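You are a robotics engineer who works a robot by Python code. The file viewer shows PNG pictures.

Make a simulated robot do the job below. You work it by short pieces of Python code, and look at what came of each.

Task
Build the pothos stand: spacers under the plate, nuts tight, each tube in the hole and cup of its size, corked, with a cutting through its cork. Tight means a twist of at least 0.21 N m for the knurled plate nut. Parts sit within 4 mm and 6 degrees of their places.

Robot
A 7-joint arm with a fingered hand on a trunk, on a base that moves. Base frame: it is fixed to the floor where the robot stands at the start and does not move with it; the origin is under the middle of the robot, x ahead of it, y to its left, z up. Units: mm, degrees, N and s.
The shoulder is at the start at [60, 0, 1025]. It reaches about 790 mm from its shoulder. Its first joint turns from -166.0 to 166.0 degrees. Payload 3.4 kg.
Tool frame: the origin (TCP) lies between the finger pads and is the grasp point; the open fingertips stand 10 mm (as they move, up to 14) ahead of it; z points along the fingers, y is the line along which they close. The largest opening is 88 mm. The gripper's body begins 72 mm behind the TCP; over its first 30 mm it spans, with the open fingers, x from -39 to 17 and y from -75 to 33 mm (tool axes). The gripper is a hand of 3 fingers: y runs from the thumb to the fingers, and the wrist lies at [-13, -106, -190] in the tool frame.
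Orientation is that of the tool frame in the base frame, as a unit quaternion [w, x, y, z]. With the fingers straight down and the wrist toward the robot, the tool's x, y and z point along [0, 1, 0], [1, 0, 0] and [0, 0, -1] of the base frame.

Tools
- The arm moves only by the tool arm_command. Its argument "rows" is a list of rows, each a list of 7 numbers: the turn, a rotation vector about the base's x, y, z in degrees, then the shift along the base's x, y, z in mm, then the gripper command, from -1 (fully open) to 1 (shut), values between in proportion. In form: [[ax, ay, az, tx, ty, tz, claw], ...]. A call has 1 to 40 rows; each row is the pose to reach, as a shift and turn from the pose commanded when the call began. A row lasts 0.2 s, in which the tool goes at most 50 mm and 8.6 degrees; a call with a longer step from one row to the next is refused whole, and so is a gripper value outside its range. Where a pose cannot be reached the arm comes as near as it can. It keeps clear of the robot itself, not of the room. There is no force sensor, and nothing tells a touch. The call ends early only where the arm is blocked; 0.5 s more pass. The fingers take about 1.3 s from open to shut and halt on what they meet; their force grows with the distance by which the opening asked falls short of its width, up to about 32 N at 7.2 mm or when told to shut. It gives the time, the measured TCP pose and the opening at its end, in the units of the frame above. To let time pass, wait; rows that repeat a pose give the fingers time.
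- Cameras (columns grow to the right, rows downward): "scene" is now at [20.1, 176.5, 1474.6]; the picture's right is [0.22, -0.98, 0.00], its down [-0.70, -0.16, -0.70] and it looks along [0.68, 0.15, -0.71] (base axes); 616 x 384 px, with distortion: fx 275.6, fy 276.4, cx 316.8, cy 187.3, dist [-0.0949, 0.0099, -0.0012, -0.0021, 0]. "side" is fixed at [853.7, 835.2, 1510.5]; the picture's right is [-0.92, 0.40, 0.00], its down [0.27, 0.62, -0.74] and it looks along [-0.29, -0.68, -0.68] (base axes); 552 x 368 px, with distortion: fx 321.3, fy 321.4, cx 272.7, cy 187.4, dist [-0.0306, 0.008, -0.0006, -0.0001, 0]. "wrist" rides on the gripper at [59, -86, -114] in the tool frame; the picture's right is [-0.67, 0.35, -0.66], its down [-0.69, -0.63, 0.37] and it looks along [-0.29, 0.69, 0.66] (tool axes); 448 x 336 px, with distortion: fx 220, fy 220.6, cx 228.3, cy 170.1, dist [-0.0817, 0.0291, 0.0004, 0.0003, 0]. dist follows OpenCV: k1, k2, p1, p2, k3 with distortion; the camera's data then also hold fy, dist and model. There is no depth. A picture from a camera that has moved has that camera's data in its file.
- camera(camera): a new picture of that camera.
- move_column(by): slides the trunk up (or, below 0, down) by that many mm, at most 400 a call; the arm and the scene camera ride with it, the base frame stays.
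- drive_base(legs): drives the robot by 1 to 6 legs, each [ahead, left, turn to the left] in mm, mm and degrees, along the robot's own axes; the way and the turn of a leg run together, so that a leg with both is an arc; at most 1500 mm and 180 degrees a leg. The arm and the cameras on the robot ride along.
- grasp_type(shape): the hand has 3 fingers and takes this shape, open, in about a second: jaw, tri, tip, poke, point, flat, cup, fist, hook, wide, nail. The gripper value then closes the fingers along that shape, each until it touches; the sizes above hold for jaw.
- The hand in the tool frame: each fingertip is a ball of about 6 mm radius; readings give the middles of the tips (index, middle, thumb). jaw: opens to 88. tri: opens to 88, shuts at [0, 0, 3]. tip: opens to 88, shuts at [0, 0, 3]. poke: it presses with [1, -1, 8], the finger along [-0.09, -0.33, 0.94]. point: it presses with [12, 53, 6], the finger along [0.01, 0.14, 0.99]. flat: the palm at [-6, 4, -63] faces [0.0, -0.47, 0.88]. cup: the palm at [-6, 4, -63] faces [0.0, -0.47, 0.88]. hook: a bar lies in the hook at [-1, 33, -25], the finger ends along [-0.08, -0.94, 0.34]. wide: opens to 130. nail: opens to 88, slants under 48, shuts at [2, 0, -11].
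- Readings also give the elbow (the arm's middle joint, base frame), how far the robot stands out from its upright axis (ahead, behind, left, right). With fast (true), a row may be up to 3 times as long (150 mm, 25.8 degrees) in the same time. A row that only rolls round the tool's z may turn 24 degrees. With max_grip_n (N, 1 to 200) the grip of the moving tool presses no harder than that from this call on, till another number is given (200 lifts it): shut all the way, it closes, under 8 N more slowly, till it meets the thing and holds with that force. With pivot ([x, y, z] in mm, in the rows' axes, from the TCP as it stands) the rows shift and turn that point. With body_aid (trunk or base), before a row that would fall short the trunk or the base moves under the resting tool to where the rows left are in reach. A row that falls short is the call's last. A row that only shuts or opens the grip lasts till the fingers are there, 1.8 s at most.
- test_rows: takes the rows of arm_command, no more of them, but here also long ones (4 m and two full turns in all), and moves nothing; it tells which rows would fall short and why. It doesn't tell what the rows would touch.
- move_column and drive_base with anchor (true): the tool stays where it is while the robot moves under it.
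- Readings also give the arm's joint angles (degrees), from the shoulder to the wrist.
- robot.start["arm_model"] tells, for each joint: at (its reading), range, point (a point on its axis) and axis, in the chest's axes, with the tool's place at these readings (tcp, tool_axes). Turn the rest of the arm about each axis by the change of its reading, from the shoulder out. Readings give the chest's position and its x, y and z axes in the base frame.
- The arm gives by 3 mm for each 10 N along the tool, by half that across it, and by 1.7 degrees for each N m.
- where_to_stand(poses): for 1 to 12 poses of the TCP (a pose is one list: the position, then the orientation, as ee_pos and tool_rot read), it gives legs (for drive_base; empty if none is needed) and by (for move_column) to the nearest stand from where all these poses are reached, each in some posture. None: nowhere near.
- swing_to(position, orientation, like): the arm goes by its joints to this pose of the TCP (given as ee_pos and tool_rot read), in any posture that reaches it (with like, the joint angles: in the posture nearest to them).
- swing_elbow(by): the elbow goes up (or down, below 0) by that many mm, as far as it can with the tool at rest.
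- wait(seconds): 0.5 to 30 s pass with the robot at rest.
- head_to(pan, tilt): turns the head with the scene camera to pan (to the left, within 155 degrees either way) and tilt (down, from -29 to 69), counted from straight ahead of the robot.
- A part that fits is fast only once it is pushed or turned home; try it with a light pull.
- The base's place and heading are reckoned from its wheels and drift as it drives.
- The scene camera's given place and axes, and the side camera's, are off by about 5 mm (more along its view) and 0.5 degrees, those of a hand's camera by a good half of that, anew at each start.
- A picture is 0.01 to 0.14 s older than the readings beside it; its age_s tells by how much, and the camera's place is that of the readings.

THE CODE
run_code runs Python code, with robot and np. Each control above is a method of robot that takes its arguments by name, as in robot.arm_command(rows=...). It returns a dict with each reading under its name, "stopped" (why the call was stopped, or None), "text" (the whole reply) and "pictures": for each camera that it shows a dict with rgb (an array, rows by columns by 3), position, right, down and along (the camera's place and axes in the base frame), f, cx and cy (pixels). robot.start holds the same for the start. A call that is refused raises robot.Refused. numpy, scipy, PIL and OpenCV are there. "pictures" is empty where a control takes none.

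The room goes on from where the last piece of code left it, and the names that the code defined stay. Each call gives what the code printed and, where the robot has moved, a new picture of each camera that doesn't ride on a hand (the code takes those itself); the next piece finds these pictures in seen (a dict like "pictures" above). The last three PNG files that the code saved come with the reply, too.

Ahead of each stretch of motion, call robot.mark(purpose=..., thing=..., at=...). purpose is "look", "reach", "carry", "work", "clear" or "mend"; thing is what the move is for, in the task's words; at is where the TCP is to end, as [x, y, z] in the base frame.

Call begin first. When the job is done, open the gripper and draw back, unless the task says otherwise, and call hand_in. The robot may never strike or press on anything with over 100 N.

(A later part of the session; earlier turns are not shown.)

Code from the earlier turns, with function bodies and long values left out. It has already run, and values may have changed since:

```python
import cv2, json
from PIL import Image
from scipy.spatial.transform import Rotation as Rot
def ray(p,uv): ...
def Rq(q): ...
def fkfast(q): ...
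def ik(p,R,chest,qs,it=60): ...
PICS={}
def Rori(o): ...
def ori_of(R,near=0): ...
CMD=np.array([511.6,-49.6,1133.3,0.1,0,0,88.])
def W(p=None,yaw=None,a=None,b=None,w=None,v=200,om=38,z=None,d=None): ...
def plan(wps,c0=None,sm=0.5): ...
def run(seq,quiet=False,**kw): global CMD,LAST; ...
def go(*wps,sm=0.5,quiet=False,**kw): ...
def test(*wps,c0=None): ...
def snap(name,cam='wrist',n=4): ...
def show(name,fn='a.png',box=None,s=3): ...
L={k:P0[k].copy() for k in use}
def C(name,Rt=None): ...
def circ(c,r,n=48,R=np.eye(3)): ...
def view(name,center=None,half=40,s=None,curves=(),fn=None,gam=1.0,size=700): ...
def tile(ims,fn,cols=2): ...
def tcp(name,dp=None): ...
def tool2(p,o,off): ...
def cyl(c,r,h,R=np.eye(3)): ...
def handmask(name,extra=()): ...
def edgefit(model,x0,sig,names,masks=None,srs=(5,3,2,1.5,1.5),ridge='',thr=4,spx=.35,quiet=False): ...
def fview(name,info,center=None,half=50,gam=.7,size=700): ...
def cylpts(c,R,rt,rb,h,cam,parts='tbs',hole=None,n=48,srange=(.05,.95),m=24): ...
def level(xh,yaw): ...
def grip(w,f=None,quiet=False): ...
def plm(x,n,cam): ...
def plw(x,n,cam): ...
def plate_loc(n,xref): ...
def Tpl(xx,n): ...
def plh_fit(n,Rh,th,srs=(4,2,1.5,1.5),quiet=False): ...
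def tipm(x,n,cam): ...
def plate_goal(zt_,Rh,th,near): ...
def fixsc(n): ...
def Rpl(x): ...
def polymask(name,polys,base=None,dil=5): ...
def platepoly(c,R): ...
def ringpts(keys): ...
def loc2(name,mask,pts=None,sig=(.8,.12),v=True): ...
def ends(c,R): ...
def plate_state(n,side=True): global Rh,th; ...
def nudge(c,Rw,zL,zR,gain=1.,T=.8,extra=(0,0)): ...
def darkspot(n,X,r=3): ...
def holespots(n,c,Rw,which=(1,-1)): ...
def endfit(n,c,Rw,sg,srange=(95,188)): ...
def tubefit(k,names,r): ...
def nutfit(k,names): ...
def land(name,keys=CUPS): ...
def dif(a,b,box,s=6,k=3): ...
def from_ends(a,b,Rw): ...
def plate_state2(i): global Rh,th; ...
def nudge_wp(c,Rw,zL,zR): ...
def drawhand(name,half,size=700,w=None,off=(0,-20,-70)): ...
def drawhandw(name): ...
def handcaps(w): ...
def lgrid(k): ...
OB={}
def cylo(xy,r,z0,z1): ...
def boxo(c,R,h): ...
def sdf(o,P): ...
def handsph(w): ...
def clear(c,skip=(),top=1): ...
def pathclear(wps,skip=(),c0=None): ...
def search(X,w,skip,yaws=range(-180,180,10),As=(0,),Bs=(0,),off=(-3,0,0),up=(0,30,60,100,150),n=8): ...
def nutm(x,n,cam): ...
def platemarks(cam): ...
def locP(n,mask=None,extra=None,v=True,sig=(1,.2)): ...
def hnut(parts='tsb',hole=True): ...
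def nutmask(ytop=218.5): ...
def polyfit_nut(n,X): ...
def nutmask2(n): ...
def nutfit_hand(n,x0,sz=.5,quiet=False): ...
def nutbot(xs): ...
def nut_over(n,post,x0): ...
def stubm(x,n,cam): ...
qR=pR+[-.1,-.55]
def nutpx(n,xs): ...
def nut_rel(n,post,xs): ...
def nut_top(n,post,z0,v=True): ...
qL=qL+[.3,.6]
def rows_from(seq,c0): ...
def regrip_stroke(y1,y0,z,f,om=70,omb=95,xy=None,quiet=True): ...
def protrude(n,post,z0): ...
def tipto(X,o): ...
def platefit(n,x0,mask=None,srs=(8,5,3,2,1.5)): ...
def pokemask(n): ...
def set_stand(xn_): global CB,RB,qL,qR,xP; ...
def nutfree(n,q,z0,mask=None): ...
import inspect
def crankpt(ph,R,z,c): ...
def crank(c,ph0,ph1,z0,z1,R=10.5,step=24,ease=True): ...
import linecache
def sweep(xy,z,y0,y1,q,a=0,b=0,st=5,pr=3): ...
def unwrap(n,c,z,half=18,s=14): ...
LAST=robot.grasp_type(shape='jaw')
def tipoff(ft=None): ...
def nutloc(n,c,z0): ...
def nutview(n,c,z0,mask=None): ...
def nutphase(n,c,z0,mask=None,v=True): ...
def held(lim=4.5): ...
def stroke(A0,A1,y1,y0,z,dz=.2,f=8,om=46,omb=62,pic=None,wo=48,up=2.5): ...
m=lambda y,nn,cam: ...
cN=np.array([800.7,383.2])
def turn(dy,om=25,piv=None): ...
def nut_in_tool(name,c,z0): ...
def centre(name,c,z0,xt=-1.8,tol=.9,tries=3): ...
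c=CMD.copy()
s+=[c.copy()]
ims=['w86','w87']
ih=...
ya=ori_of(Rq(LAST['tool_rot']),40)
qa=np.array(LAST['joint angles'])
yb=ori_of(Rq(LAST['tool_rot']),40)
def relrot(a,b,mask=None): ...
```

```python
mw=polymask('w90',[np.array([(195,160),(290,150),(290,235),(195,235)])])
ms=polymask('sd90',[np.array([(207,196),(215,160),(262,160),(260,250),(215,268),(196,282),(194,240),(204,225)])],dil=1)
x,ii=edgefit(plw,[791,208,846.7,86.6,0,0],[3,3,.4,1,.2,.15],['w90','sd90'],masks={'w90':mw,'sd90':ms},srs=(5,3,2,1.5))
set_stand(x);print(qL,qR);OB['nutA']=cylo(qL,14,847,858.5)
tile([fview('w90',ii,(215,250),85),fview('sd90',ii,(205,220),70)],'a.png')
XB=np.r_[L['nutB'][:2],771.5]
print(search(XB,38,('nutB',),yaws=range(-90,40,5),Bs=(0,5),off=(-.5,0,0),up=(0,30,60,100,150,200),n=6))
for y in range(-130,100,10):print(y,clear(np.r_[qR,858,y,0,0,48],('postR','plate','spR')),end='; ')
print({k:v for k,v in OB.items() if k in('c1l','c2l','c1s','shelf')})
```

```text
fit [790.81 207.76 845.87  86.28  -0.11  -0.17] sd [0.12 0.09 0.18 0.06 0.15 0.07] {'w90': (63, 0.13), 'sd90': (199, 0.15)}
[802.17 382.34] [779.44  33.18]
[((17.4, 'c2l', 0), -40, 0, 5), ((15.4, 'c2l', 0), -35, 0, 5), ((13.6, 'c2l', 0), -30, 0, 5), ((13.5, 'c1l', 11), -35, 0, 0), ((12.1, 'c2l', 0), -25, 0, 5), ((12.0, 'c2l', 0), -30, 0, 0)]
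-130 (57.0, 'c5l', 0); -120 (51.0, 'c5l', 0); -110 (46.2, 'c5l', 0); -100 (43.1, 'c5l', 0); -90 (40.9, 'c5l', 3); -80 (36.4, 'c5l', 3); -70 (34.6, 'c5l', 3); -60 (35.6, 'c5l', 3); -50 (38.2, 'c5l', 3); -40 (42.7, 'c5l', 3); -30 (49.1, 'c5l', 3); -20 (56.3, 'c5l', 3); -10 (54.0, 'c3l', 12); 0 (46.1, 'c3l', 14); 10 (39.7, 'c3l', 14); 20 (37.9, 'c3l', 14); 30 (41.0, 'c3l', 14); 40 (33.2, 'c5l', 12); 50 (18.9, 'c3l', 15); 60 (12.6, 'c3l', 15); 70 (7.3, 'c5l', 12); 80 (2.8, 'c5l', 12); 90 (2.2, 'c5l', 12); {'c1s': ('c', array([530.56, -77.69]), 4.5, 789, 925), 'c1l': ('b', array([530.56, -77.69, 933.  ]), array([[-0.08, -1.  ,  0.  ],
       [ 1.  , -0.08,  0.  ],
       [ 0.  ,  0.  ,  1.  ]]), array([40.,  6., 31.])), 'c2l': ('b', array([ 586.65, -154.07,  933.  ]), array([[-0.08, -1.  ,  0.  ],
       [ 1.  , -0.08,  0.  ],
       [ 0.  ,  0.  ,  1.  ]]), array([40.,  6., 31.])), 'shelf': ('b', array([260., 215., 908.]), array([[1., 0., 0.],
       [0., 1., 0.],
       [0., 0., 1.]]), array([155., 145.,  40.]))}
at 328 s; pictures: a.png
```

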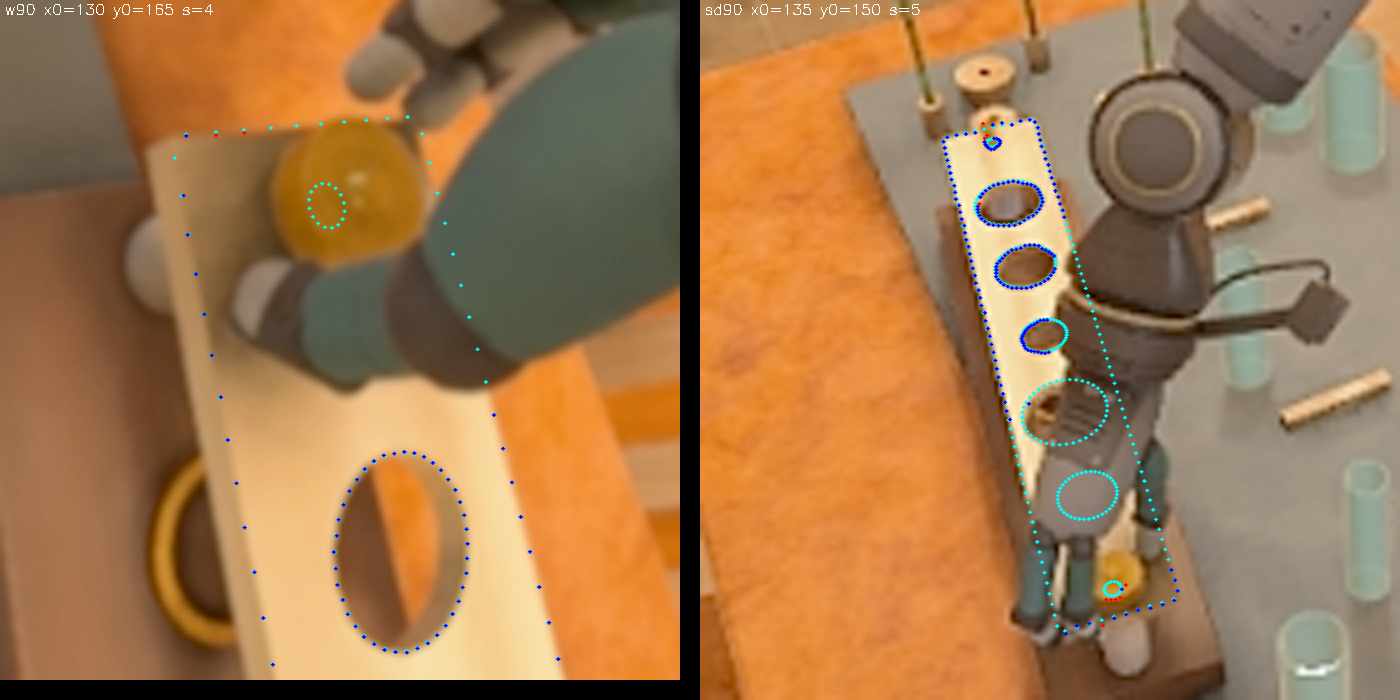

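```python
o=[-39,0,5];pB=tool2(XB,o,[-.7,0,0])-[.6,1.2,0]
wp=[W(z=885,v=60),W([700,250,985],yaw=10,v=220),W([520,-110,1000],yaw=-39,b=5,w=38,v=220),W([pB[0]-8,pB[1]-2,950],v=150),W([pB[0],pB[1],800],v=130)]
print(pathclear(wp[:],skip=('nutB','nutA','postL','plate')));test(*wp)
seq=plan(wp);q=np.array(LAST['joint angles']);chest=np.array(LAST['chest position'])
for c in seq[::2]:
    q,e=ik(c[:3],Rori(c[3:6]),chest,q);Pp=fkfast(q)[3]+chest;print(c[:4].round(0),q.round(0),round(e,1),'elbow',Pp[3].round(0),'wrist',Pp[5].round(0),clear(c,('nutB',)))
```

```text
((15.5, 'c1l', 2), array([ 521., -117.,  986.,  -38.,    0.,    5.,   38.]))
every row is in reach
fingertips at the last pose, as now bent (base frame): [[545.0, -162.0, 796.0], [540.0, -176.0, 795.0], [504.0, -134.0, 797.0]]
[800. 384. 861.  40.] [-28.  52. -14.  82.  66.  23. -74.] 0.0 elbow [ 479.  256. 1234.] wrist [ 727.  306. 1050.] (3.3, 'plate', 5)
[797. 381. 880.  39.] [-29.  49. -16.  84.  64.  24. -71.] 0.0 elbow [ 470.  256. 1246.] wrist [ 723.  304. 1069.] (12.8, 'nutA', 5)
[768. 342. 917.  31.] [-32.  36. -20.  99.  64.  20. -67.] 0.0 elbow [ 433.  243. 1291.] wrist [ 683.  277. 1106.] (48.2, 'postL', 2)
[724. 283. 960.  17.] [-43.  20. -33. 116.  53.  15. -50.] 0.0 elbow [ 374.  224. 1333.] wrist [ 627.  239. 1150.] (103.7, 'plate', 5)
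[683. 215. 986.   5.] [-64.   7. -59. 128.  25.  12. -21.] 0.0 elbow [ 323.  187. 1355.] wrist [ 579.  191. 1175.] (119.8, 'tubeM', 6)
[645. 139. 990.  -5.] [-46.  -9. -50. 137. -24.  12.  22.] 0.0 elbow [ 282.  126. 1359.] wrist [ 537.  131. 1179.] (132.7, 'tubeM', 2)
[606.  62. 993. -16.] [-32. -18. -50. 142. -35.  14.  26.] 0.0 elbow [ 239.  104. 1353.] wrist [ 498.   70. 1182.] (74.2, 'c3l', 5)
[568. -14. 996. -26.] [-24. -24. -58. 143. -37.  17.  22.] 0.0 elbow [ 207.   95. 1344.] wrist [ 462.   10. 1185.] (39.4, 'c1l', 6)
[532. -88. 996. -36.] [-24. -26. -70. 138. -37.  18.  17.] 0.0 elbow [ 193.   86. 1337.] wrist [ 429.  -49. 1184.] (21.8, 'c1l', 5)
[ 517. -138.  967.  -39.] [-39. -26. -94. 133. -38.  13.  12.] 0.0 elbow [ 207.   57. 1331.] wrist [ 416.  -94. 1155.] (24.1, 'c1l', 6)
[ 516. -154.  919.  -39.] [ -60.  -27. -119.  131.  -42.    4.   13.] 0.0 elbow [ 235.   27. 1323.] wrist [ 416. -110. 1107.] (24.0, 'c2l', 0)
[ 519. -153.  869.  -39.] [ -85.  -29. -146.  130.  -41.   -8.   15.] 0.0 elbow [ 282.    6. 1313.] wrist [ 418. -109. 1057.] (21.3, 'c2l', 0)
[ 522. -153.  820.  -39.] [ -85.  -41. -146.  128.   -9.  -13.  -24.] 0.0 elbow [ 278.  -36. 1276.] wrist [ 421. -109. 1008.] (21.2, 'c1l', 15)
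[ 523. -152.  800.  -39.] [ -84.  -46. -146.  126.   -4.  -16.  -32.] 0.0 elbow [ 275.  -51. 1258.] wrist [ 422. -108.  988.] (20.1, 'c1l', 15)
at 328 s; pictures: scene, side
```

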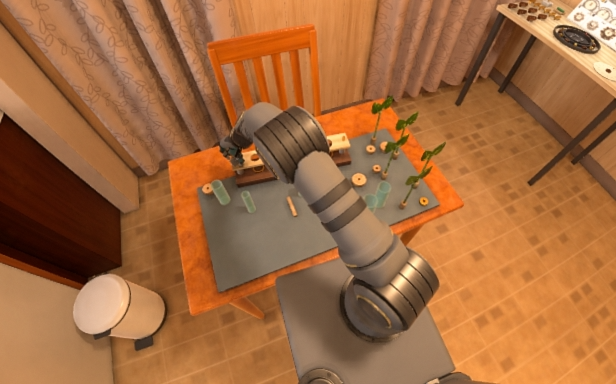

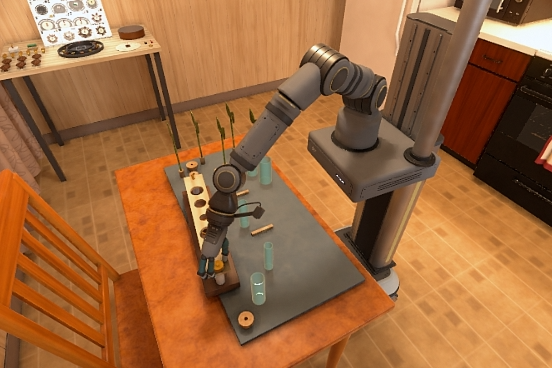

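```python
wp=[W(z=885,v=60),W([750,250,985],yaw=10,v=220),W([660,-40,1015],yaw=-32,b=3,v=220),W([pB[0]-6,pB[1]-3,1005],yaw=-39,b=5,w=38,v=170),W([pB[0]-6,pB[1]-3,940],v=110),W([pB[0],pB[1],792],v=100)]
print(pathclear(wp[:],skip=('nutB','nutA','postL','plate')))
robot.mark(purpose='reach',thing='second plate nut',at=[float(pB[0]),float(pB[1]),771.5])
r=go(*wp)
snap('w91',n=3);n='w91'
m=lambda y,nn,cam:cylpts(y[:3],np.eye(3),13.85,13.85,8.7,cam,'tsb',m=5)
y,ii=edgefit(m,L['nutB'],[3,3,.7],[n],masks={n:handmask(n)},srs=(6,4,2,1.5),thr=3);print(y-L['nutB']);ph=nutphase(n,y[:2],772.2,handmask(n))
tile([fview(n,ii,half=36),view(n,(224,168),165)],'a.png')
```

```text
((16.6, 'spL', 5), array([800., 384., 859.,  40.,   0.,   0.,  42.]))
pos [ 522.8 -151.4  790.5] err [ 0.21  0.87 -1.5 ] ori [-38.88  -0.27   5.08] w 38.2 q [-81.9, -50.4, -143.5, 125.8, 2.1, -17.5, -41.3] stop None
fit [ 523.19 -151.53  772.32] sd [0.18 0.31 0.47] {'w91': (52, 0.21)}
[0.44 0.08 0.12]
w91 corner 20.1 [(21.0, 0.14, 95), (14.1, 0.23, 44), (20.4, 0.17, 65)] z 772.3
at 336 s; pictures: scene, side, a.png
```

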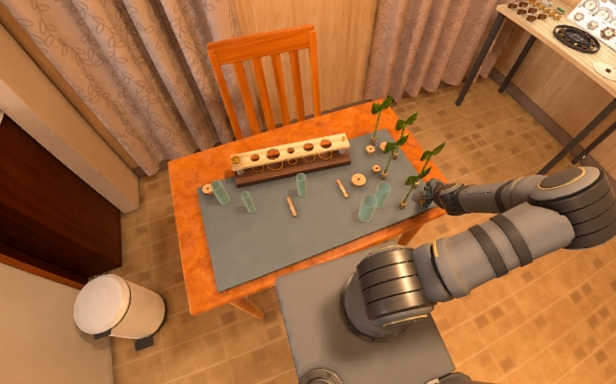

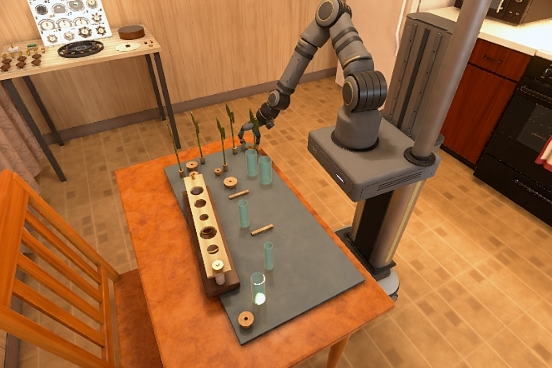

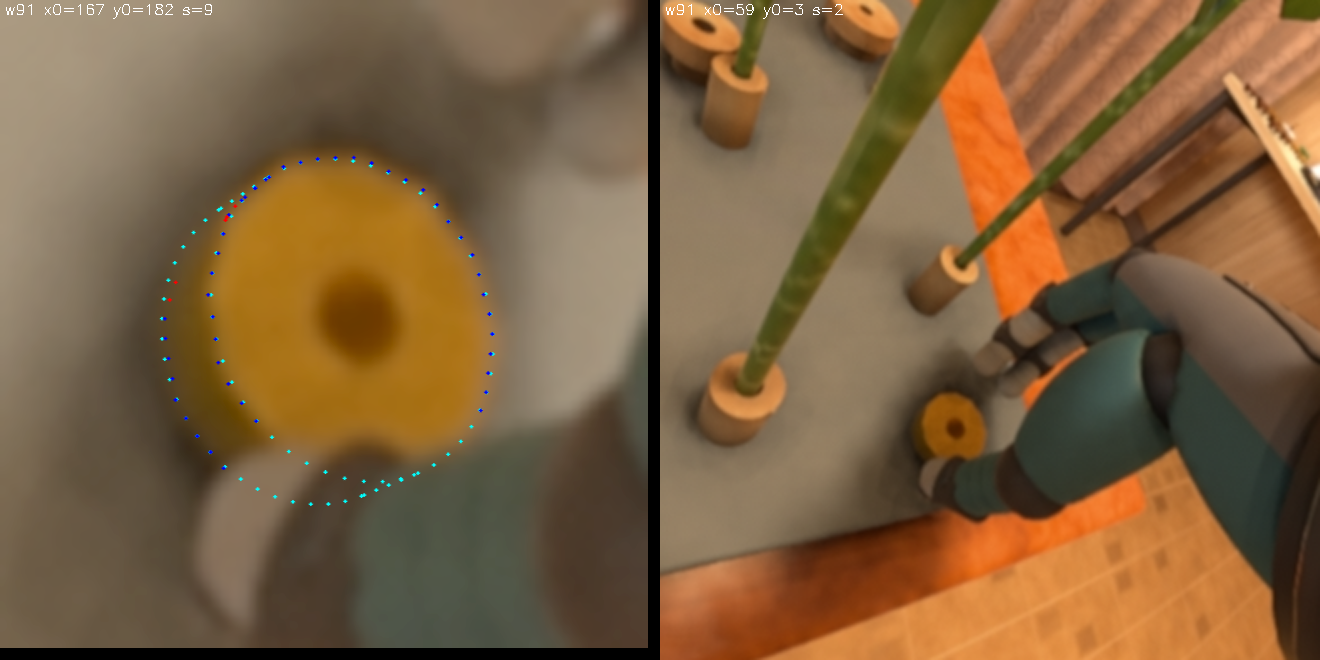

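```python
cB=y[:2].copy();o=[-28,0,2];X=np.r_[cB,771.3];p=tool2(X,o,[-1,0,0])-[.3,.9,-1.0]
wp=[W([p[0],p[1],779],yaw=o[0],b=o[2],v=30,om=25),W(p,w=36,v=20)];print(pathclear(wp,skip=('nutB',)))
go(*wp,sm=.3)
def nutloc(n,c,z0):
    m=lambda y,nn,cam:cylpts(y[:3],np.eye(3),13.85,13.85,8.7,cam,'tsb',m=5)
    y,ii=edgefit(m,np.r_[c,z0],[2,2,.8],[n],masks={n:nutmask2(n)},srs=(5,3,2,1.5),thr=3,quiet=True);R,t=tcp(n);return R.T@(y-t),ii
ih=centre('w92',cB,772.3,xt=-1.0,tol=.8,tries=2);print(LAST['fingertips'],LAST['ee_pos'])
tile([fview('w92',nutloc('w92',cB,772.3)[1],(216,212),40)],'a.png',1)
```

```text
((14.7, 'c2h', 1), array([ 523., -152.,  772.,  -28.,    0.,    2.,   36.]))
pos [ 523.2 -148.8  772.7] err [-0.16  2.75  0.37] ori [-28.    -0.16   2.04] w 36.6 q [-81.5, -55.1, -144.0, 122.2, -6.2, -14.0, -47.1] stop None
 nut in tool [-2.3  0.3  0.2] err [-0.2  2.7  0.4]
 nut in tool [-1.2  0.4  0.3] err [0.1 2.6 0.8]
[[4.8, 24.4, 3.1], [-9.3, 24.2, 3.5], [0.1, -24.9, 2.6]] [523.0, -150.2, 773.1]
at 338 s; pictures: scene, side, a.png
```

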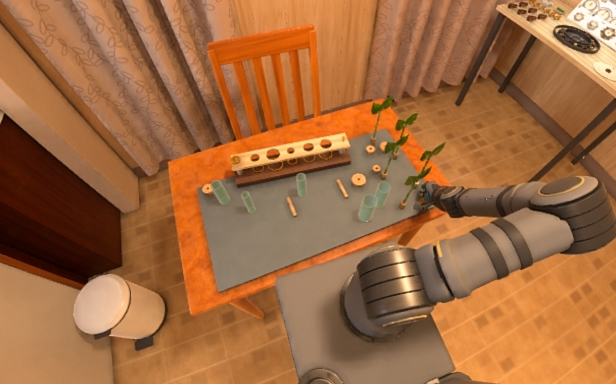

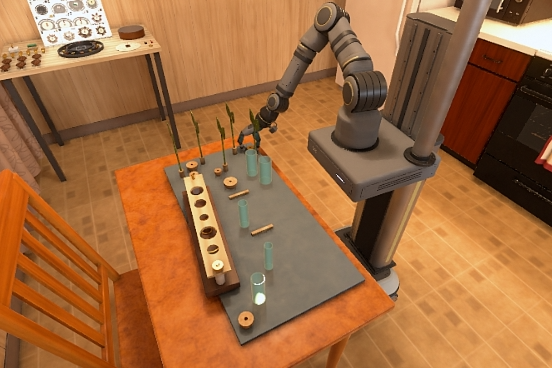

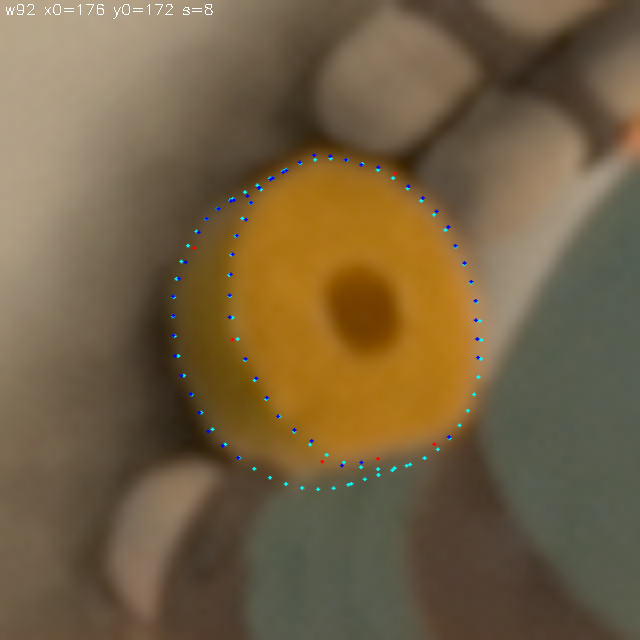

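```python
for n in('w50','w55','w56','w57','w58','w60'):
    xh,ii=nutfit_hand(n,[-1,0,0,0,0],sz=.7,quiet=True);print(n,xh[:5].round(1),tipoff(PICS[n]['fingertips']))
o=[10,0,0]
for yw in(45,30,10,-10):print(yw,clear(np.r_[qR,880,yw,0,0,22],('postR',)))
test(W(z=1000),W([660,-40,1010]),W([*qR,900],yaw=40,b=0))
q=np.array(LAST['joint angles']);chest=np.array(LAST['chest position'])
wp=[W(d=[-6,-3,168],v=100),W(z=1005,v=120),W([660,0,1005],yaw=-5,b=0,v=170),W([*qR,900],yaw=35,v=150)]
for c in plan(wp)[::2]:
    q,e=ik(c[:3],Rori(c[3:6]),chest,q)
print(q);sweep(qR,860,35,-120,q);
```

```text
w50 [-6.  -0.4  0.4  1.4 -3.1] [-7.  -0.9 17.4]
w55 [-0.4  0.4 -0.1  1.3 -0.1] [ 0.8 -0.7 17.9]
w56 [-0.9  0.2 -0.3  1.6  0.8] [ 0.8 -0.6 17.8]
w57 [-0.4  0.1 -0.1  1.3  0.4] [ 1.2 -0.6 17.7]
w58 [-0.   0.6  0.3  0.6  0.5] [ 1.1 -0.1 17.2]
w60 [-0.2  1.   0.3 -0.2  0.6] [-0.1 -0.2 17.5]
45 (22.5, 'plate', 2)
30 (22.5, 'plate', 2)
10 (22.5, 'plate', 2)
-10 (22.5, 'plate', 2)
every row is in reach
fingertips at the last pose, as now bent (base frame): [[796.0, 54.0, 896.0], [804.0, 43.0, 896.0], [761.0, 18.0, 896.0]]
[-118.21  -57.52 -126.23   87.64  -17.93   32.43  -52.3 ]
35 [-121.  -64. -129.   85.  -20.   30.  -55.] rate 1.3 e 0.0
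20 [-125.  -56. -137.   92.  -17.   17.  -39.] rate 1.1 e 0.0
5 [-133.  -49. -146.   98.  -35.    8.   -2.] rate 5.2 e 0.0
-10 [-136.  -47. -146.  101.  -92.   14.   70.] rate 3.0 e 0.0
-25 [-139.  -47. -146.  102.  -98.   25.   91.] rate 1.0 e 0.0
-40 [-144.  -48. -146.  100.  -94.   36.  102.] rate 0.8 e 0.0
-55 [-148.  -50. -146.   95.  -88.   47.  110.] rate 0.7 e 0.0
-70 [-152.  -54. -146.   88.  -82.   58.  117.] rate 0.7 e 0.0
-85 [-155.  -58. -146.   79.  -75.   69.  123.] rate 0.7 e 0.0
-100 [-158.  -64. -146.   68.  -70.   79.  129.] rate 0.8 e 0.0
-115 [-162.  -70. -146.   54.  -65.   89.  134.] rate 1.0 e 0.0
at 338 s; pictures: scene, side
```

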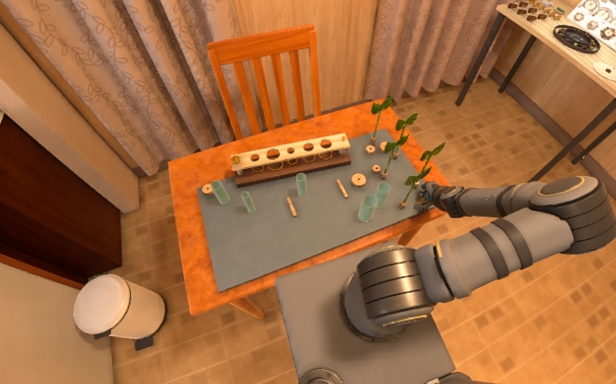

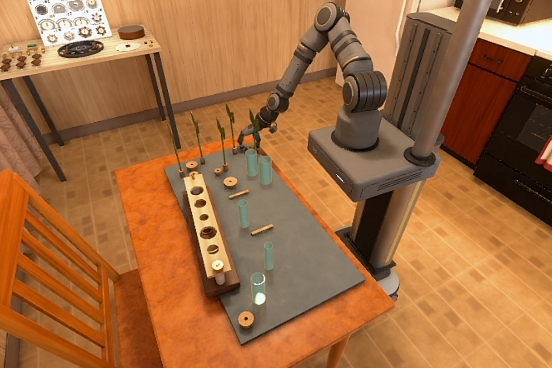

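```python
def simq(wps,c0=None,q=None,v=False):
    q=np.array(LAST['joint angles']) if q is None else q;chest=np.array(LAST['chest position']);mx=0;seq=plan(wps,c0);c_=CMD if c0 is None else c0;em=0
    for c in seq:
        q_=q
        for u in(.5,1):
            cc=c_+(c-c_)*u;q,e=ik(cc[:3],Rori(cc[3:6]),chest,q);em=max(em,e)
        mx=max(mx,np.abs(q-q_).max()/.2);c_=c
        if v:print(c[:4].round(0),q.round(0))
    return q.round(0),round(mx),round(em,1)
for via in([[660,-40,1015]],[[620,-20,1015],[720,130,985]],[[560,-40,1015],[640,120,990]],[[580,0,1010],[680,170,985]],[[660,-40,1015],[740,200,985]]):
  for yw in(-30,0):
    wp=[W(d=[-6,-3,168],v=100),W(z=1005,v=120)]+[W(v_,yaw=yw,b=0,v=170) for v_ in via]+[W([*qR,900],yaw=35,v=150)]
    print(via,yw,simq(wp))
```

```text
[[660, -40, 1015]] -30 (array([-113.,  -68., -114.,   86.,  -40.,   38.,  -40.]), 102, np.float64(0.0))
[[660, -40, 1015]] 0 (array([-119.,  -60., -125.,   86.,  -20.,   34.,  -53.]), 48, np.float64(0.0))
[[620, -20, 1015], [720, 130, 985]] -30 (array([ 62.,  61.,  57.,  86., -24.,  34., -50.]), 102, np.float64(0.0))
[[620, -20, 1015], [720, 130, 985]] 0 (array([-117.,  -62., -123.,   86.,  -25.,   35.,  -50.]), 98, np.float64(0.0))
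[[560, -40, 1015], [640, 120, 990]] -30 (array([ 66.,  67.,  64.,  86., -37.,  37., -42.]), 113, np.float64(0.0))
[[560, -40, 1015], [640, 120, 990]] 0 (array([  -7.,   55.,  -46.,   86.,   86.,   62., -107.]), 171, np.float64(0.0))
[[580, 0, 1010], [680, 170, 985]] -30 (array([ 68.,  73.,  71.,  86., -49.,  41., -36.]), 92, np.float64(0.0))
[[580, 0, 1010], [680, 170, 985]] 0 (array([   8.,   47.,  -24.,   86.,   69.,   51., -104.]), 121, np.float64(0.0))
[[660, -40, 1015], [740, 200, 985]] -30 (array([-110.,  -77., -104.,   86.,  -56.,   44.,  -33.]), 99, np.float64(0.0))
[[660, -40, 1015], [740, 200, 985]] 0 (array([-114.,  -66., -116.,   86.,  -36.,   37.,  -43.]), 73, np.float64(0.0))
at 338 s; pictures: none, as the robot has not moved
```

```python
grip(0,6);print(tipoff())
robot.mark(purpose='carry',thing='second plate nut',at=[float(qR[0]),float(qR[1]),862.])
go(W(d=[0,0,16],v=40),sm=.2);print(LAST['fingertips'],tipoff())
snap('w93',n=1);xh,ii=nutfit_hand('w93',[-1,0,0,0,0],sz=.7,quiet=True);print(xh)
if -2.2<xh[0]<1:
    o=[40,0,0]
    wp=[W([CMD[0]-3,CMD[1]-2,830],yaw=-36,b=5,v=100),W([CMD[0]-6,CMD[1]-3,940],yaw=-39,v=120),W(z=1010,v=130),W([660,-40,1015],yaw=-28,b=0,v=190),W([qR[0]-8,qR[1]+8,960],yaw=25,v=160),W([qR[0]-.5,qR[1]-1.2,880],yaw=40,v=90)]
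    go(*wp);print(LAST['fingertips'],tipoff());snap('w94',n=2)
    show('w94','a.png',None,2)
```

```text
grip 19.6 [[4.7, 15.7, 3.9], [-9.6, 14.6, 3.6], [0.2, -18.8, 3.0]]
[-1.2 -1.1 17.8]
pos [ 523.7 -151.2  788.6] err [0.82 1.58 0.31] ori [-28.    -0.16   2.04] w 19.8 q [-80.3, -51.9, -142.6, 123.5, -5.5, -12.1, -46.3] stop None
[[5.5, 16.5, 2.5], [-8.3, 14.8, 2.7], [0.3, -17.7, 2.8]] [ 0.6 -0.2 17.5]
[-0.51  0.58 -0.08  1.96 -1.38 13.85  3.92  8.77]
pos [778.4  32.7 880. ] err [-0.54  0.72  0.  ] ori [40.1   0.11 -0.3 ] w 19.8 q [9.3, 50.7, -22.1, 82.7, 69.5, 53.1, -108.8] stop None
[[5.5, 16.5, 2.5], [-8.3, 14.8, 2.7], [0.4, -17.9, 2.2]] [ 0.6 -0.3 17.6]
at 346 s; pictures: scene, side, a.png
```

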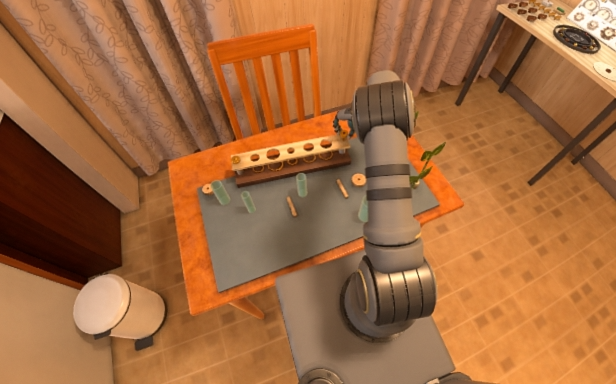

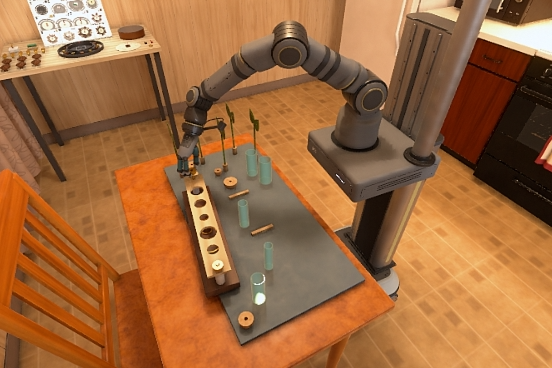

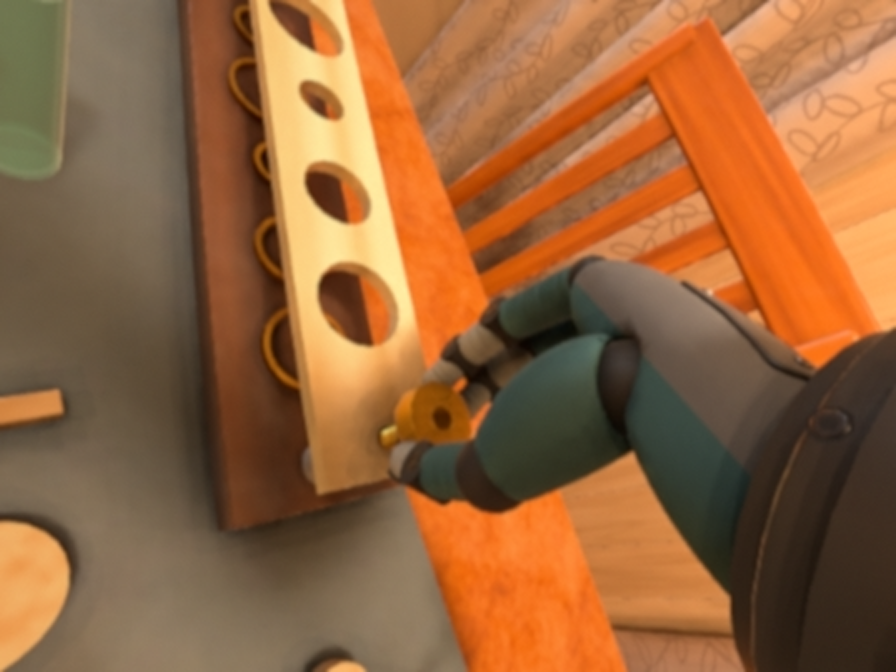

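```python
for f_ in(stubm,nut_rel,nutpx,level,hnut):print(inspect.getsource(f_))
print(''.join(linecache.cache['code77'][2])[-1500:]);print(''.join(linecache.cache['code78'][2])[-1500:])
xh,ih,b=nut_over('w94',qR,xh)
tile([fview('w94',ih,(208,212),36),view('w94',(200,214),24,curves=[cyl('w94',np.r_[qR,862],3.6,15) if False else circ(np.r_[qR,846.7],3.6),circ(np.r_[qR,855],3.6),circ(np.r_[qR,862],3.6)])],'a.png')
```

```text
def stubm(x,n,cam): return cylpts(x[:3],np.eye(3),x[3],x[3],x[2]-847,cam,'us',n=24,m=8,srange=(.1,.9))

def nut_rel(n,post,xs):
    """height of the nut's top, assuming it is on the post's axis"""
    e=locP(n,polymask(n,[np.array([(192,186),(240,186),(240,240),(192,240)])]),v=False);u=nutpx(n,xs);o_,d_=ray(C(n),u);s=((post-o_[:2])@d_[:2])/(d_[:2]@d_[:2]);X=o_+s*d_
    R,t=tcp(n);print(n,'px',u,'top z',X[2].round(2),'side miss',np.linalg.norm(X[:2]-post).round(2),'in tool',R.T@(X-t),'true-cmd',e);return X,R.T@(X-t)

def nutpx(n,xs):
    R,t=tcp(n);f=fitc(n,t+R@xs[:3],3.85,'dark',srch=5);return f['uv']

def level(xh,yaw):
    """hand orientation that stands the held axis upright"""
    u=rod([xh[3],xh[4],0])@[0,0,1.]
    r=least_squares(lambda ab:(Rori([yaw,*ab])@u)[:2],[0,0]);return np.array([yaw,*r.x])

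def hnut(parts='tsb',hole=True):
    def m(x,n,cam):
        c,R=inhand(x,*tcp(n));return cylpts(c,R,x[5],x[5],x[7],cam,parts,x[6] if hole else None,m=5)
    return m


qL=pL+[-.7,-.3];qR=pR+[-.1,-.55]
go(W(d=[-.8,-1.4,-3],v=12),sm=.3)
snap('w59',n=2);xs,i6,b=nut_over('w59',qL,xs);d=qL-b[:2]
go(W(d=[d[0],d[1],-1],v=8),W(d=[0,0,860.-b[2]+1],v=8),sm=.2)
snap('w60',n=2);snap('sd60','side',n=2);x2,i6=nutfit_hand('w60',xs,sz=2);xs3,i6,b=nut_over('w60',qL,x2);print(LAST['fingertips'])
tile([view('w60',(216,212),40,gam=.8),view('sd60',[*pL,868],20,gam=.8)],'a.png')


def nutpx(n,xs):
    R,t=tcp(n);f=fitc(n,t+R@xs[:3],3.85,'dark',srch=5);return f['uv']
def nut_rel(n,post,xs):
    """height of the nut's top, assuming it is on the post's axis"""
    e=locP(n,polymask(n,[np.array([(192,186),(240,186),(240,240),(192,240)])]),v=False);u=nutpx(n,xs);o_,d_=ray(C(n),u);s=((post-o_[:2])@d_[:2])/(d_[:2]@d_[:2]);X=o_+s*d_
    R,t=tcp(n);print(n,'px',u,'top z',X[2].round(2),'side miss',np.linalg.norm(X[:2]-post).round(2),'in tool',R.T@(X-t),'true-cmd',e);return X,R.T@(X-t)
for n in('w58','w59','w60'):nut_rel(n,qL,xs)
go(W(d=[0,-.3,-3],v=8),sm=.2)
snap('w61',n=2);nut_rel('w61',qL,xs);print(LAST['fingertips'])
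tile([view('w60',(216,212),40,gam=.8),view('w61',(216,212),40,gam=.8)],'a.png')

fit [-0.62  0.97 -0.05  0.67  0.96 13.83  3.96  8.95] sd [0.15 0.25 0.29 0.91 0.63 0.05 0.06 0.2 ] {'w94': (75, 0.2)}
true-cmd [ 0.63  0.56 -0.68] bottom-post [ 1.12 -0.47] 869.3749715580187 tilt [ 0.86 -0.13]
at 346 s; pictures: a.png
```

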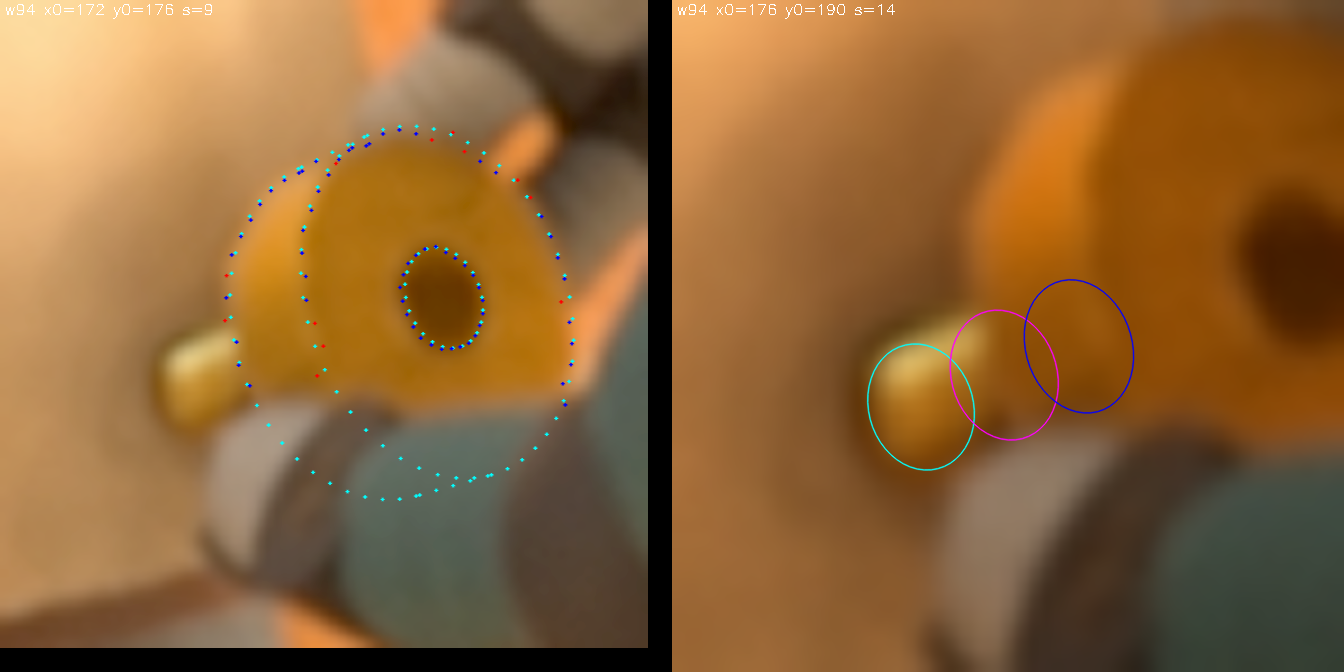

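```python
qRp=qR+[0,.4];d=qRp-b[:2]
go(W(d=[d[0],d[1],-5.3],v=12),sm=.3)
snap('w95',n=2);xh,ih,b=nut_over('w95',qRp,xh);d=qRp-b[:2]
if np.linalg.norm(d)>.7:
    go(W(d=[d[0],d[1],-.3],v=8),sm=.2);snap('w95',n=2);xh,ih,b=nut_over('w95',qRp,xh);d=qRp-b[:2]
if np.linalg.norm(d)<.9:
    go(W(d=[d[0]*.6,d[1]*.6,859.-b[2]],v=8),sm=.2);snap('w96',n=2);x2,ih=nutfit_hand('w96',xh,sz=2);xh2,ih,b=nut_over('w96',qRp,x2);print(LAST['fingertips'])
    tile([view('w95',(216,212),40,gam=.8),view('w96',(216,212),40,gam=.8)],'a.png')
```

```text
pos [778.7  34.5 874.8] err [0.87 1.66 0.1 ] ori [40.1   0.01 -0.26] w 19.8 q [9.4, 51.0, -21.8, 83.1, 70.0, 52.5, -109.5] stop None
fit [-0.64  0.97 -0.01 -0.13  1.15 13.83  3.95  9.04] sd [0.15 0.25 0.29 0.88 0.65 0.05 0.06 0.2 ] {'w95': (73, 0.21)}
true-cmd [0.99 0.64 0.05] bottom-post [0.49 0.17] 864.7645839869708 tilt [ 0.29 -0.77]
pos [778.   34.9 867.7] err [ 0.46  2.16 -1.24] ori [40.1  -0.14 -0.31] w 21.2 q [9.6, 51.7, -21.3, 83.0, 70.5, 52.0, -110.2] stop None
fit [-1.02  1.13  0.19 -2.23 -2.61 13.84  3.94  9.01] sd [0.4  0.69 0.88 1.03 0.72 0.05 0.06 0.23] {'w96': (74, 0.26)}
fit [-1.03  1.15  0.2  -2.28 -2.72 13.83  3.94  9.02] sd [0.15 0.25 0.29 0.92 0.7  0.05 0.06 0.2 ] {'w96': (74, 0.25)}
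true-cmd [ 1.34  1.05 -0.51] bottom-post [1.65 0.02] 858.2523993506329 tilt [-3.89  0.83]
[[5.5, 16.5, 2.5], [-9.1, 14.3, 1.6], [0.1, -18.0, 3.1]]
at 348 s; pictures: scene, side, a.png
```

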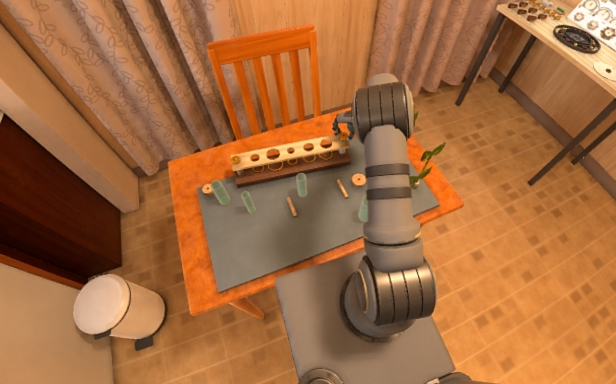

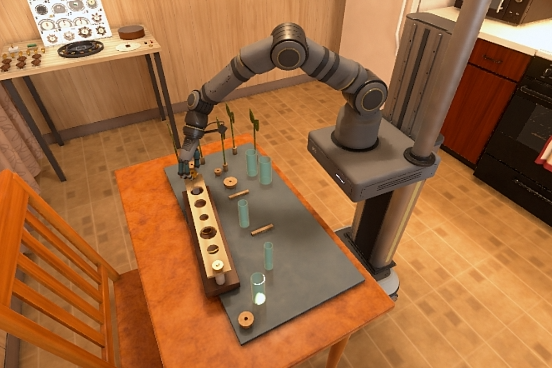

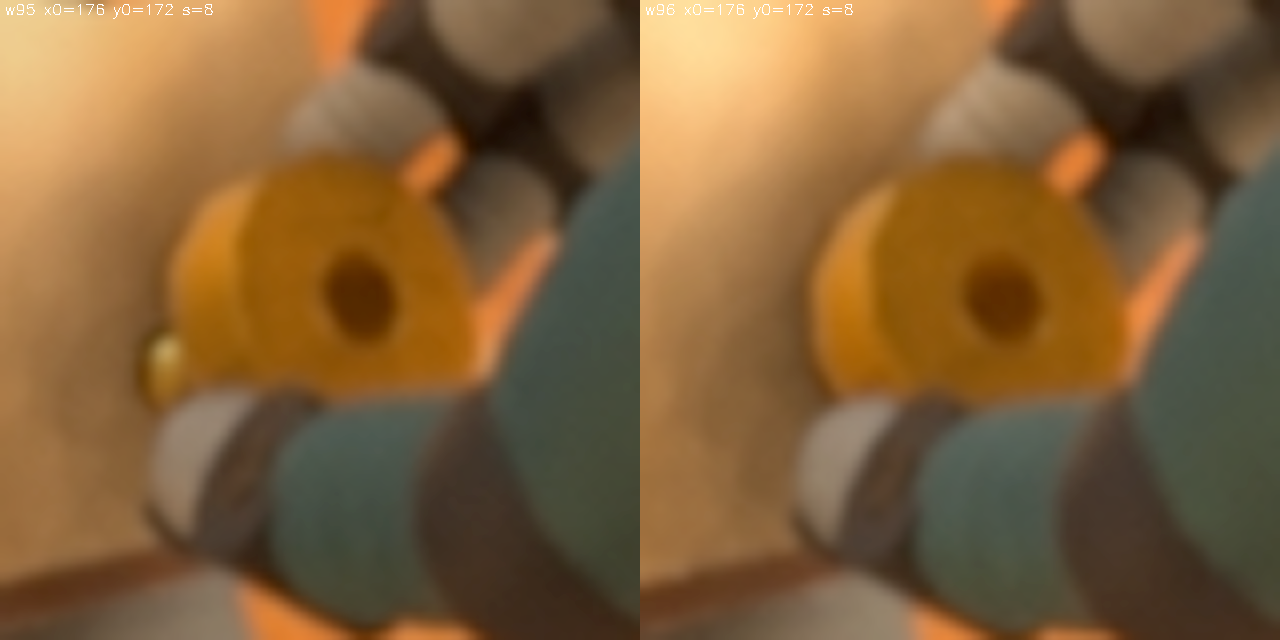

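```python
go(W(d=[1.0,-.3,-2],v=8),W(z=863.9,v=8),sm=.2);snap('w97',n=2)
x2,ih=nutfit_hand('w97',[-.8,1,-.5,0,0],sz=2);xh2,ih,b=nut_over('w97',qRp,x2);print(LAST['fingertips'],tipoff())
R,t=tcp('w97');print('top',t+R@xh2[:3])
tile([view('w97',(216,212),40,gam=.8),nutview('w97',qRp+[1,0],864.3)],'a.png')
```

```text
pos [780.3  32.7 863.1] err [ 1.76  0.26 -0.8 ] ori [40.05  0.06 -0.41] w 17.6 q [9.9, 52.7, -21.0, 82.2, 70.6, 51.8, -110.3] stop None
fit [-0.73 -0.29 -0.36 -0.61  3.23 13.84  3.94  9.08] sd [0.42 0.74 0.94 0.92 0.67 0.05 0.07 0.21] {'w97': (74, 0.23)}
fit [-0.73 -0.31 -0.37 -0.7   3.42 13.84  3.94  9.07] sd [0.15 0.25 0.29 0.8  0.65 0.05 0.07 0.18] {'w97': (74, 0.2)}
true-cmd [ 1.7   0.63 -0.3 ] bottom-post [ 0.79 -0.76] 853.9838638302202 tilt [ 1.36 -2.88]
[[5.5, 16.5, 2.5], [-10.1, 13.9, 2.1], [1.3, -17.8, 3.6]] [ 0.3 -0.3 17.6]
top [780.47  32.31 863.97]
at 349 s; pictures: scene, side, a.png
```

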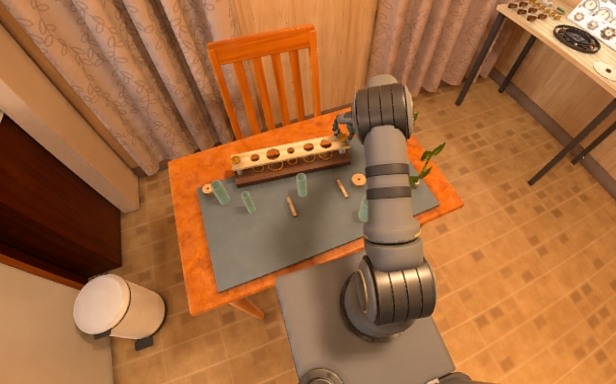

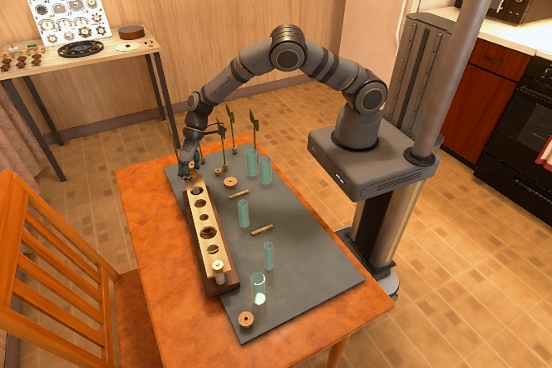

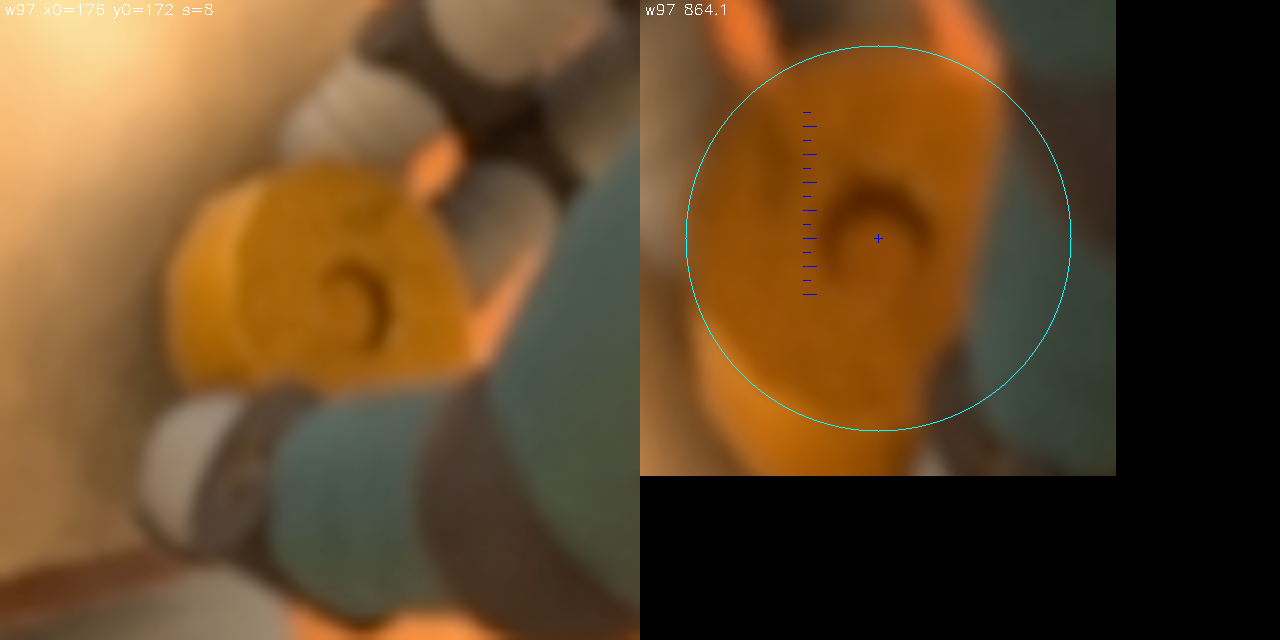

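```python
chest=np.array(LAST['chest position']);cR=np.array([780.4,32.6]);q=sweep(cR,863,40,-130,np.array(LAST['joint angles']),pr=2);print();q=sweep(cR,863,-130,60,q,pr=4)
for yw in(45,50,55):print(clear(np.r_[cR,858,yw,0,0,40],('postR','plate','spR'),top=2))
```

```text
40 [  10.   53.  -21.   82.   70.   52. -110.] rate 0.1 e 0.0
30 [   9.   50.  -21.   87.   75.   45. -106.] rate 0.7 e 0.0
20 [   6.   47.  -21.   92.   80.   37. -103.] rate 0.8 e 0.0
10 [  4.  45. -21.  96.  84.  30. -98.] rate 0.8 e 0.0
0 [  2.  44. -21.  99.  89.  22. -93.] rate 0.8 e 0.0
-10 [ -1.  43. -22. 101.  91.  15. -86.] rate 0.8 e 0.0
-20 [ -6.  43. -24. 102.  86.   8. -70.] rate 2.0 e 0.0
-30 [-20.  48. -39. 101.  75.  10. -41.] rate 2.9 e 0.0
-40 [-32.  58. -53. 100.  69.  17. -15.] rate 2.5 e 0.0
-50 [-39.  68. -63.  97.  64.  26.   6.] rate 2.1 e 0.0
-60 [-42.  76. -70.  93.  61.  34.  24.] rate 1.7 e 0.0
-70 [-43.  81. -74.  88.  57.  43.  40.] rate 1.5 e 0.0
-80 [-41.  86. -78.  83.  54.  52.  53.] rate 1.3 e 0.0
-90 [-39.  88. -80.  76.  52.  61.  65.] rate 1.2 e 0.0
-100 [-35.  90. -81.  68.  51.  70.  76.] rate 1.1 e 0.0
-110 [-30.  91. -82.  60.  50.  79.  87.] rate 1.1 e 0.0
-120 [-24.  92. -83.  49.  50.  87.  98.] rate 1.1 e 0.0
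-130 [-16.  92. -83.  35.  51.  97. 110.] rate 1.5 e 0.0

-130 [-16.  92. -83.  35.  51.  97. 110.] rate 0.0 e 0.0
-110 [-30.  91. -83.  59.  50.  79.  87.] rate 1.1 e 0.0
-90 [-39.  88. -80.  76.  53.  61.  65.] rate 1.1 e 0.0
-70 [-43.  82. -75.  88.  58.  43.  39.] rate 1.4 e 0.0
-50 [-40.  68. -64.  97.  65.  26.   6.] rate 1.9 e 0.0
-30 [-22.  49. -41. 101.  78.  12. -43.] rate 2.7 e 0.0
-10 [ -5.  44. -26. 101.  93.  17. -86.] rate 1.2 e 0.0
10 [  1.  46. -26.  96.  87.  32. -99.] rate 0.8 e 0.0
30 [   6.   51.  -25.   87.   78.   47. -107.] rate 0.7 e 0.0
50 [  10.   57.  -25.   75.   69.   61. -114.] rate 0.7 e 0.0
[(25.7, 'c3l', 15), (27.2, 'c5l', 12)]
[(19.0, 'c3l', 15), (22.4, 'c5l', 12)]
[(14.5, 'c3l', 15), (17.8, 'c5l', 12)]
at 349 s; pictures: none, as the robot has not moved
```

```python
def yawpath(y1,piv,dz=0,om=46,qmax=90,zf=None,wf=None,xy1=None):
    """waypoints that roll about a tool-frame pivot, slowed where the joints would race"""
    q=np.array(LAST['joint angles']);chest=np.array(LAST['chest position']);y0=CMD[3];n=max(1,int(round(abs(y1-y0)/10)));p=np.r_[piv[:2],0];X=CMD[:3]+Rori(CMD[3:6])@p;wp=[]
    for k in range(1,n+1):
        u=k/n;y=y0+(y1-y0)*u;P=tool2(X,[y,0,0],p)+[0,0,dz*u]
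        if xy1 is not None:P[:2]=CMD[:2]+(xy1-CMD[:2])*u
        if zf is not None:P[2]=zf(u)
        q2,e=ik(P,Rori([y,0,0]),chest,q);rate=np.abs(q2-q).max()/(abs(y1-y0)/n) if k>1 else 1;q=q2
        wp.append(W(P,yaw=y,om=min(om,qmax/rate),w=None if wf is None else wf(u)))
    return wp
def report(tag=''):
    print(tag,'yaw',CMD[3],'err %.2f'%(ori_of(Rq(LAST['tool_rot']),CMD[3])[0]-CMD[3]),(np.array(LAST['ee_pos'])-CMD[:3]).round(1),'tip x',np.array(LAST['fingertips'])[:,0],tipoff(),'t',LAST['clock'])
robot.mark(purpose='work',thing='right plate nut',at=[780.,32.,863.])
go(*yawpath(-18,[-.7,-.3],dz=-.3),sm=.4,quiet=True);report();ih=nut_in_tool('w98',cR,863.8);print(ih)
if -3<ih[0]<0.1 and tipoff()[0]<1:
    go(*yawpath(-108,ih,dz=-.3),sm=.4,quiet=True);report();ih=nut_in_tool('w99',cR,863.5);print(ih,LAST['joint angles'])
    tile([nutview(n,cR,863.6) for n in('w97','w98','w99')],'a.png',3)
```

```text
yaw -18.0 err 0.18 [0.9 1.3 0.1] tip x [  5.5 -10.1  -0.2] [ 0.3 -0.4 17.6] t 351.6
[-0.69  0.1   0.15]
 yaw -108.0 err 0.17 [ 1.3  1.5 -0.7] tip x [ 5.5 -9.6 -0.2] [ 0.1 -0.3 17.7] t 354.7
[-0.1   0.32 -0.67] [-31.2, 90.6, -81.5, 61.0, 49.1, 76.6, 85.3]
at 355 s; pictures: scene, side, a.png
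```

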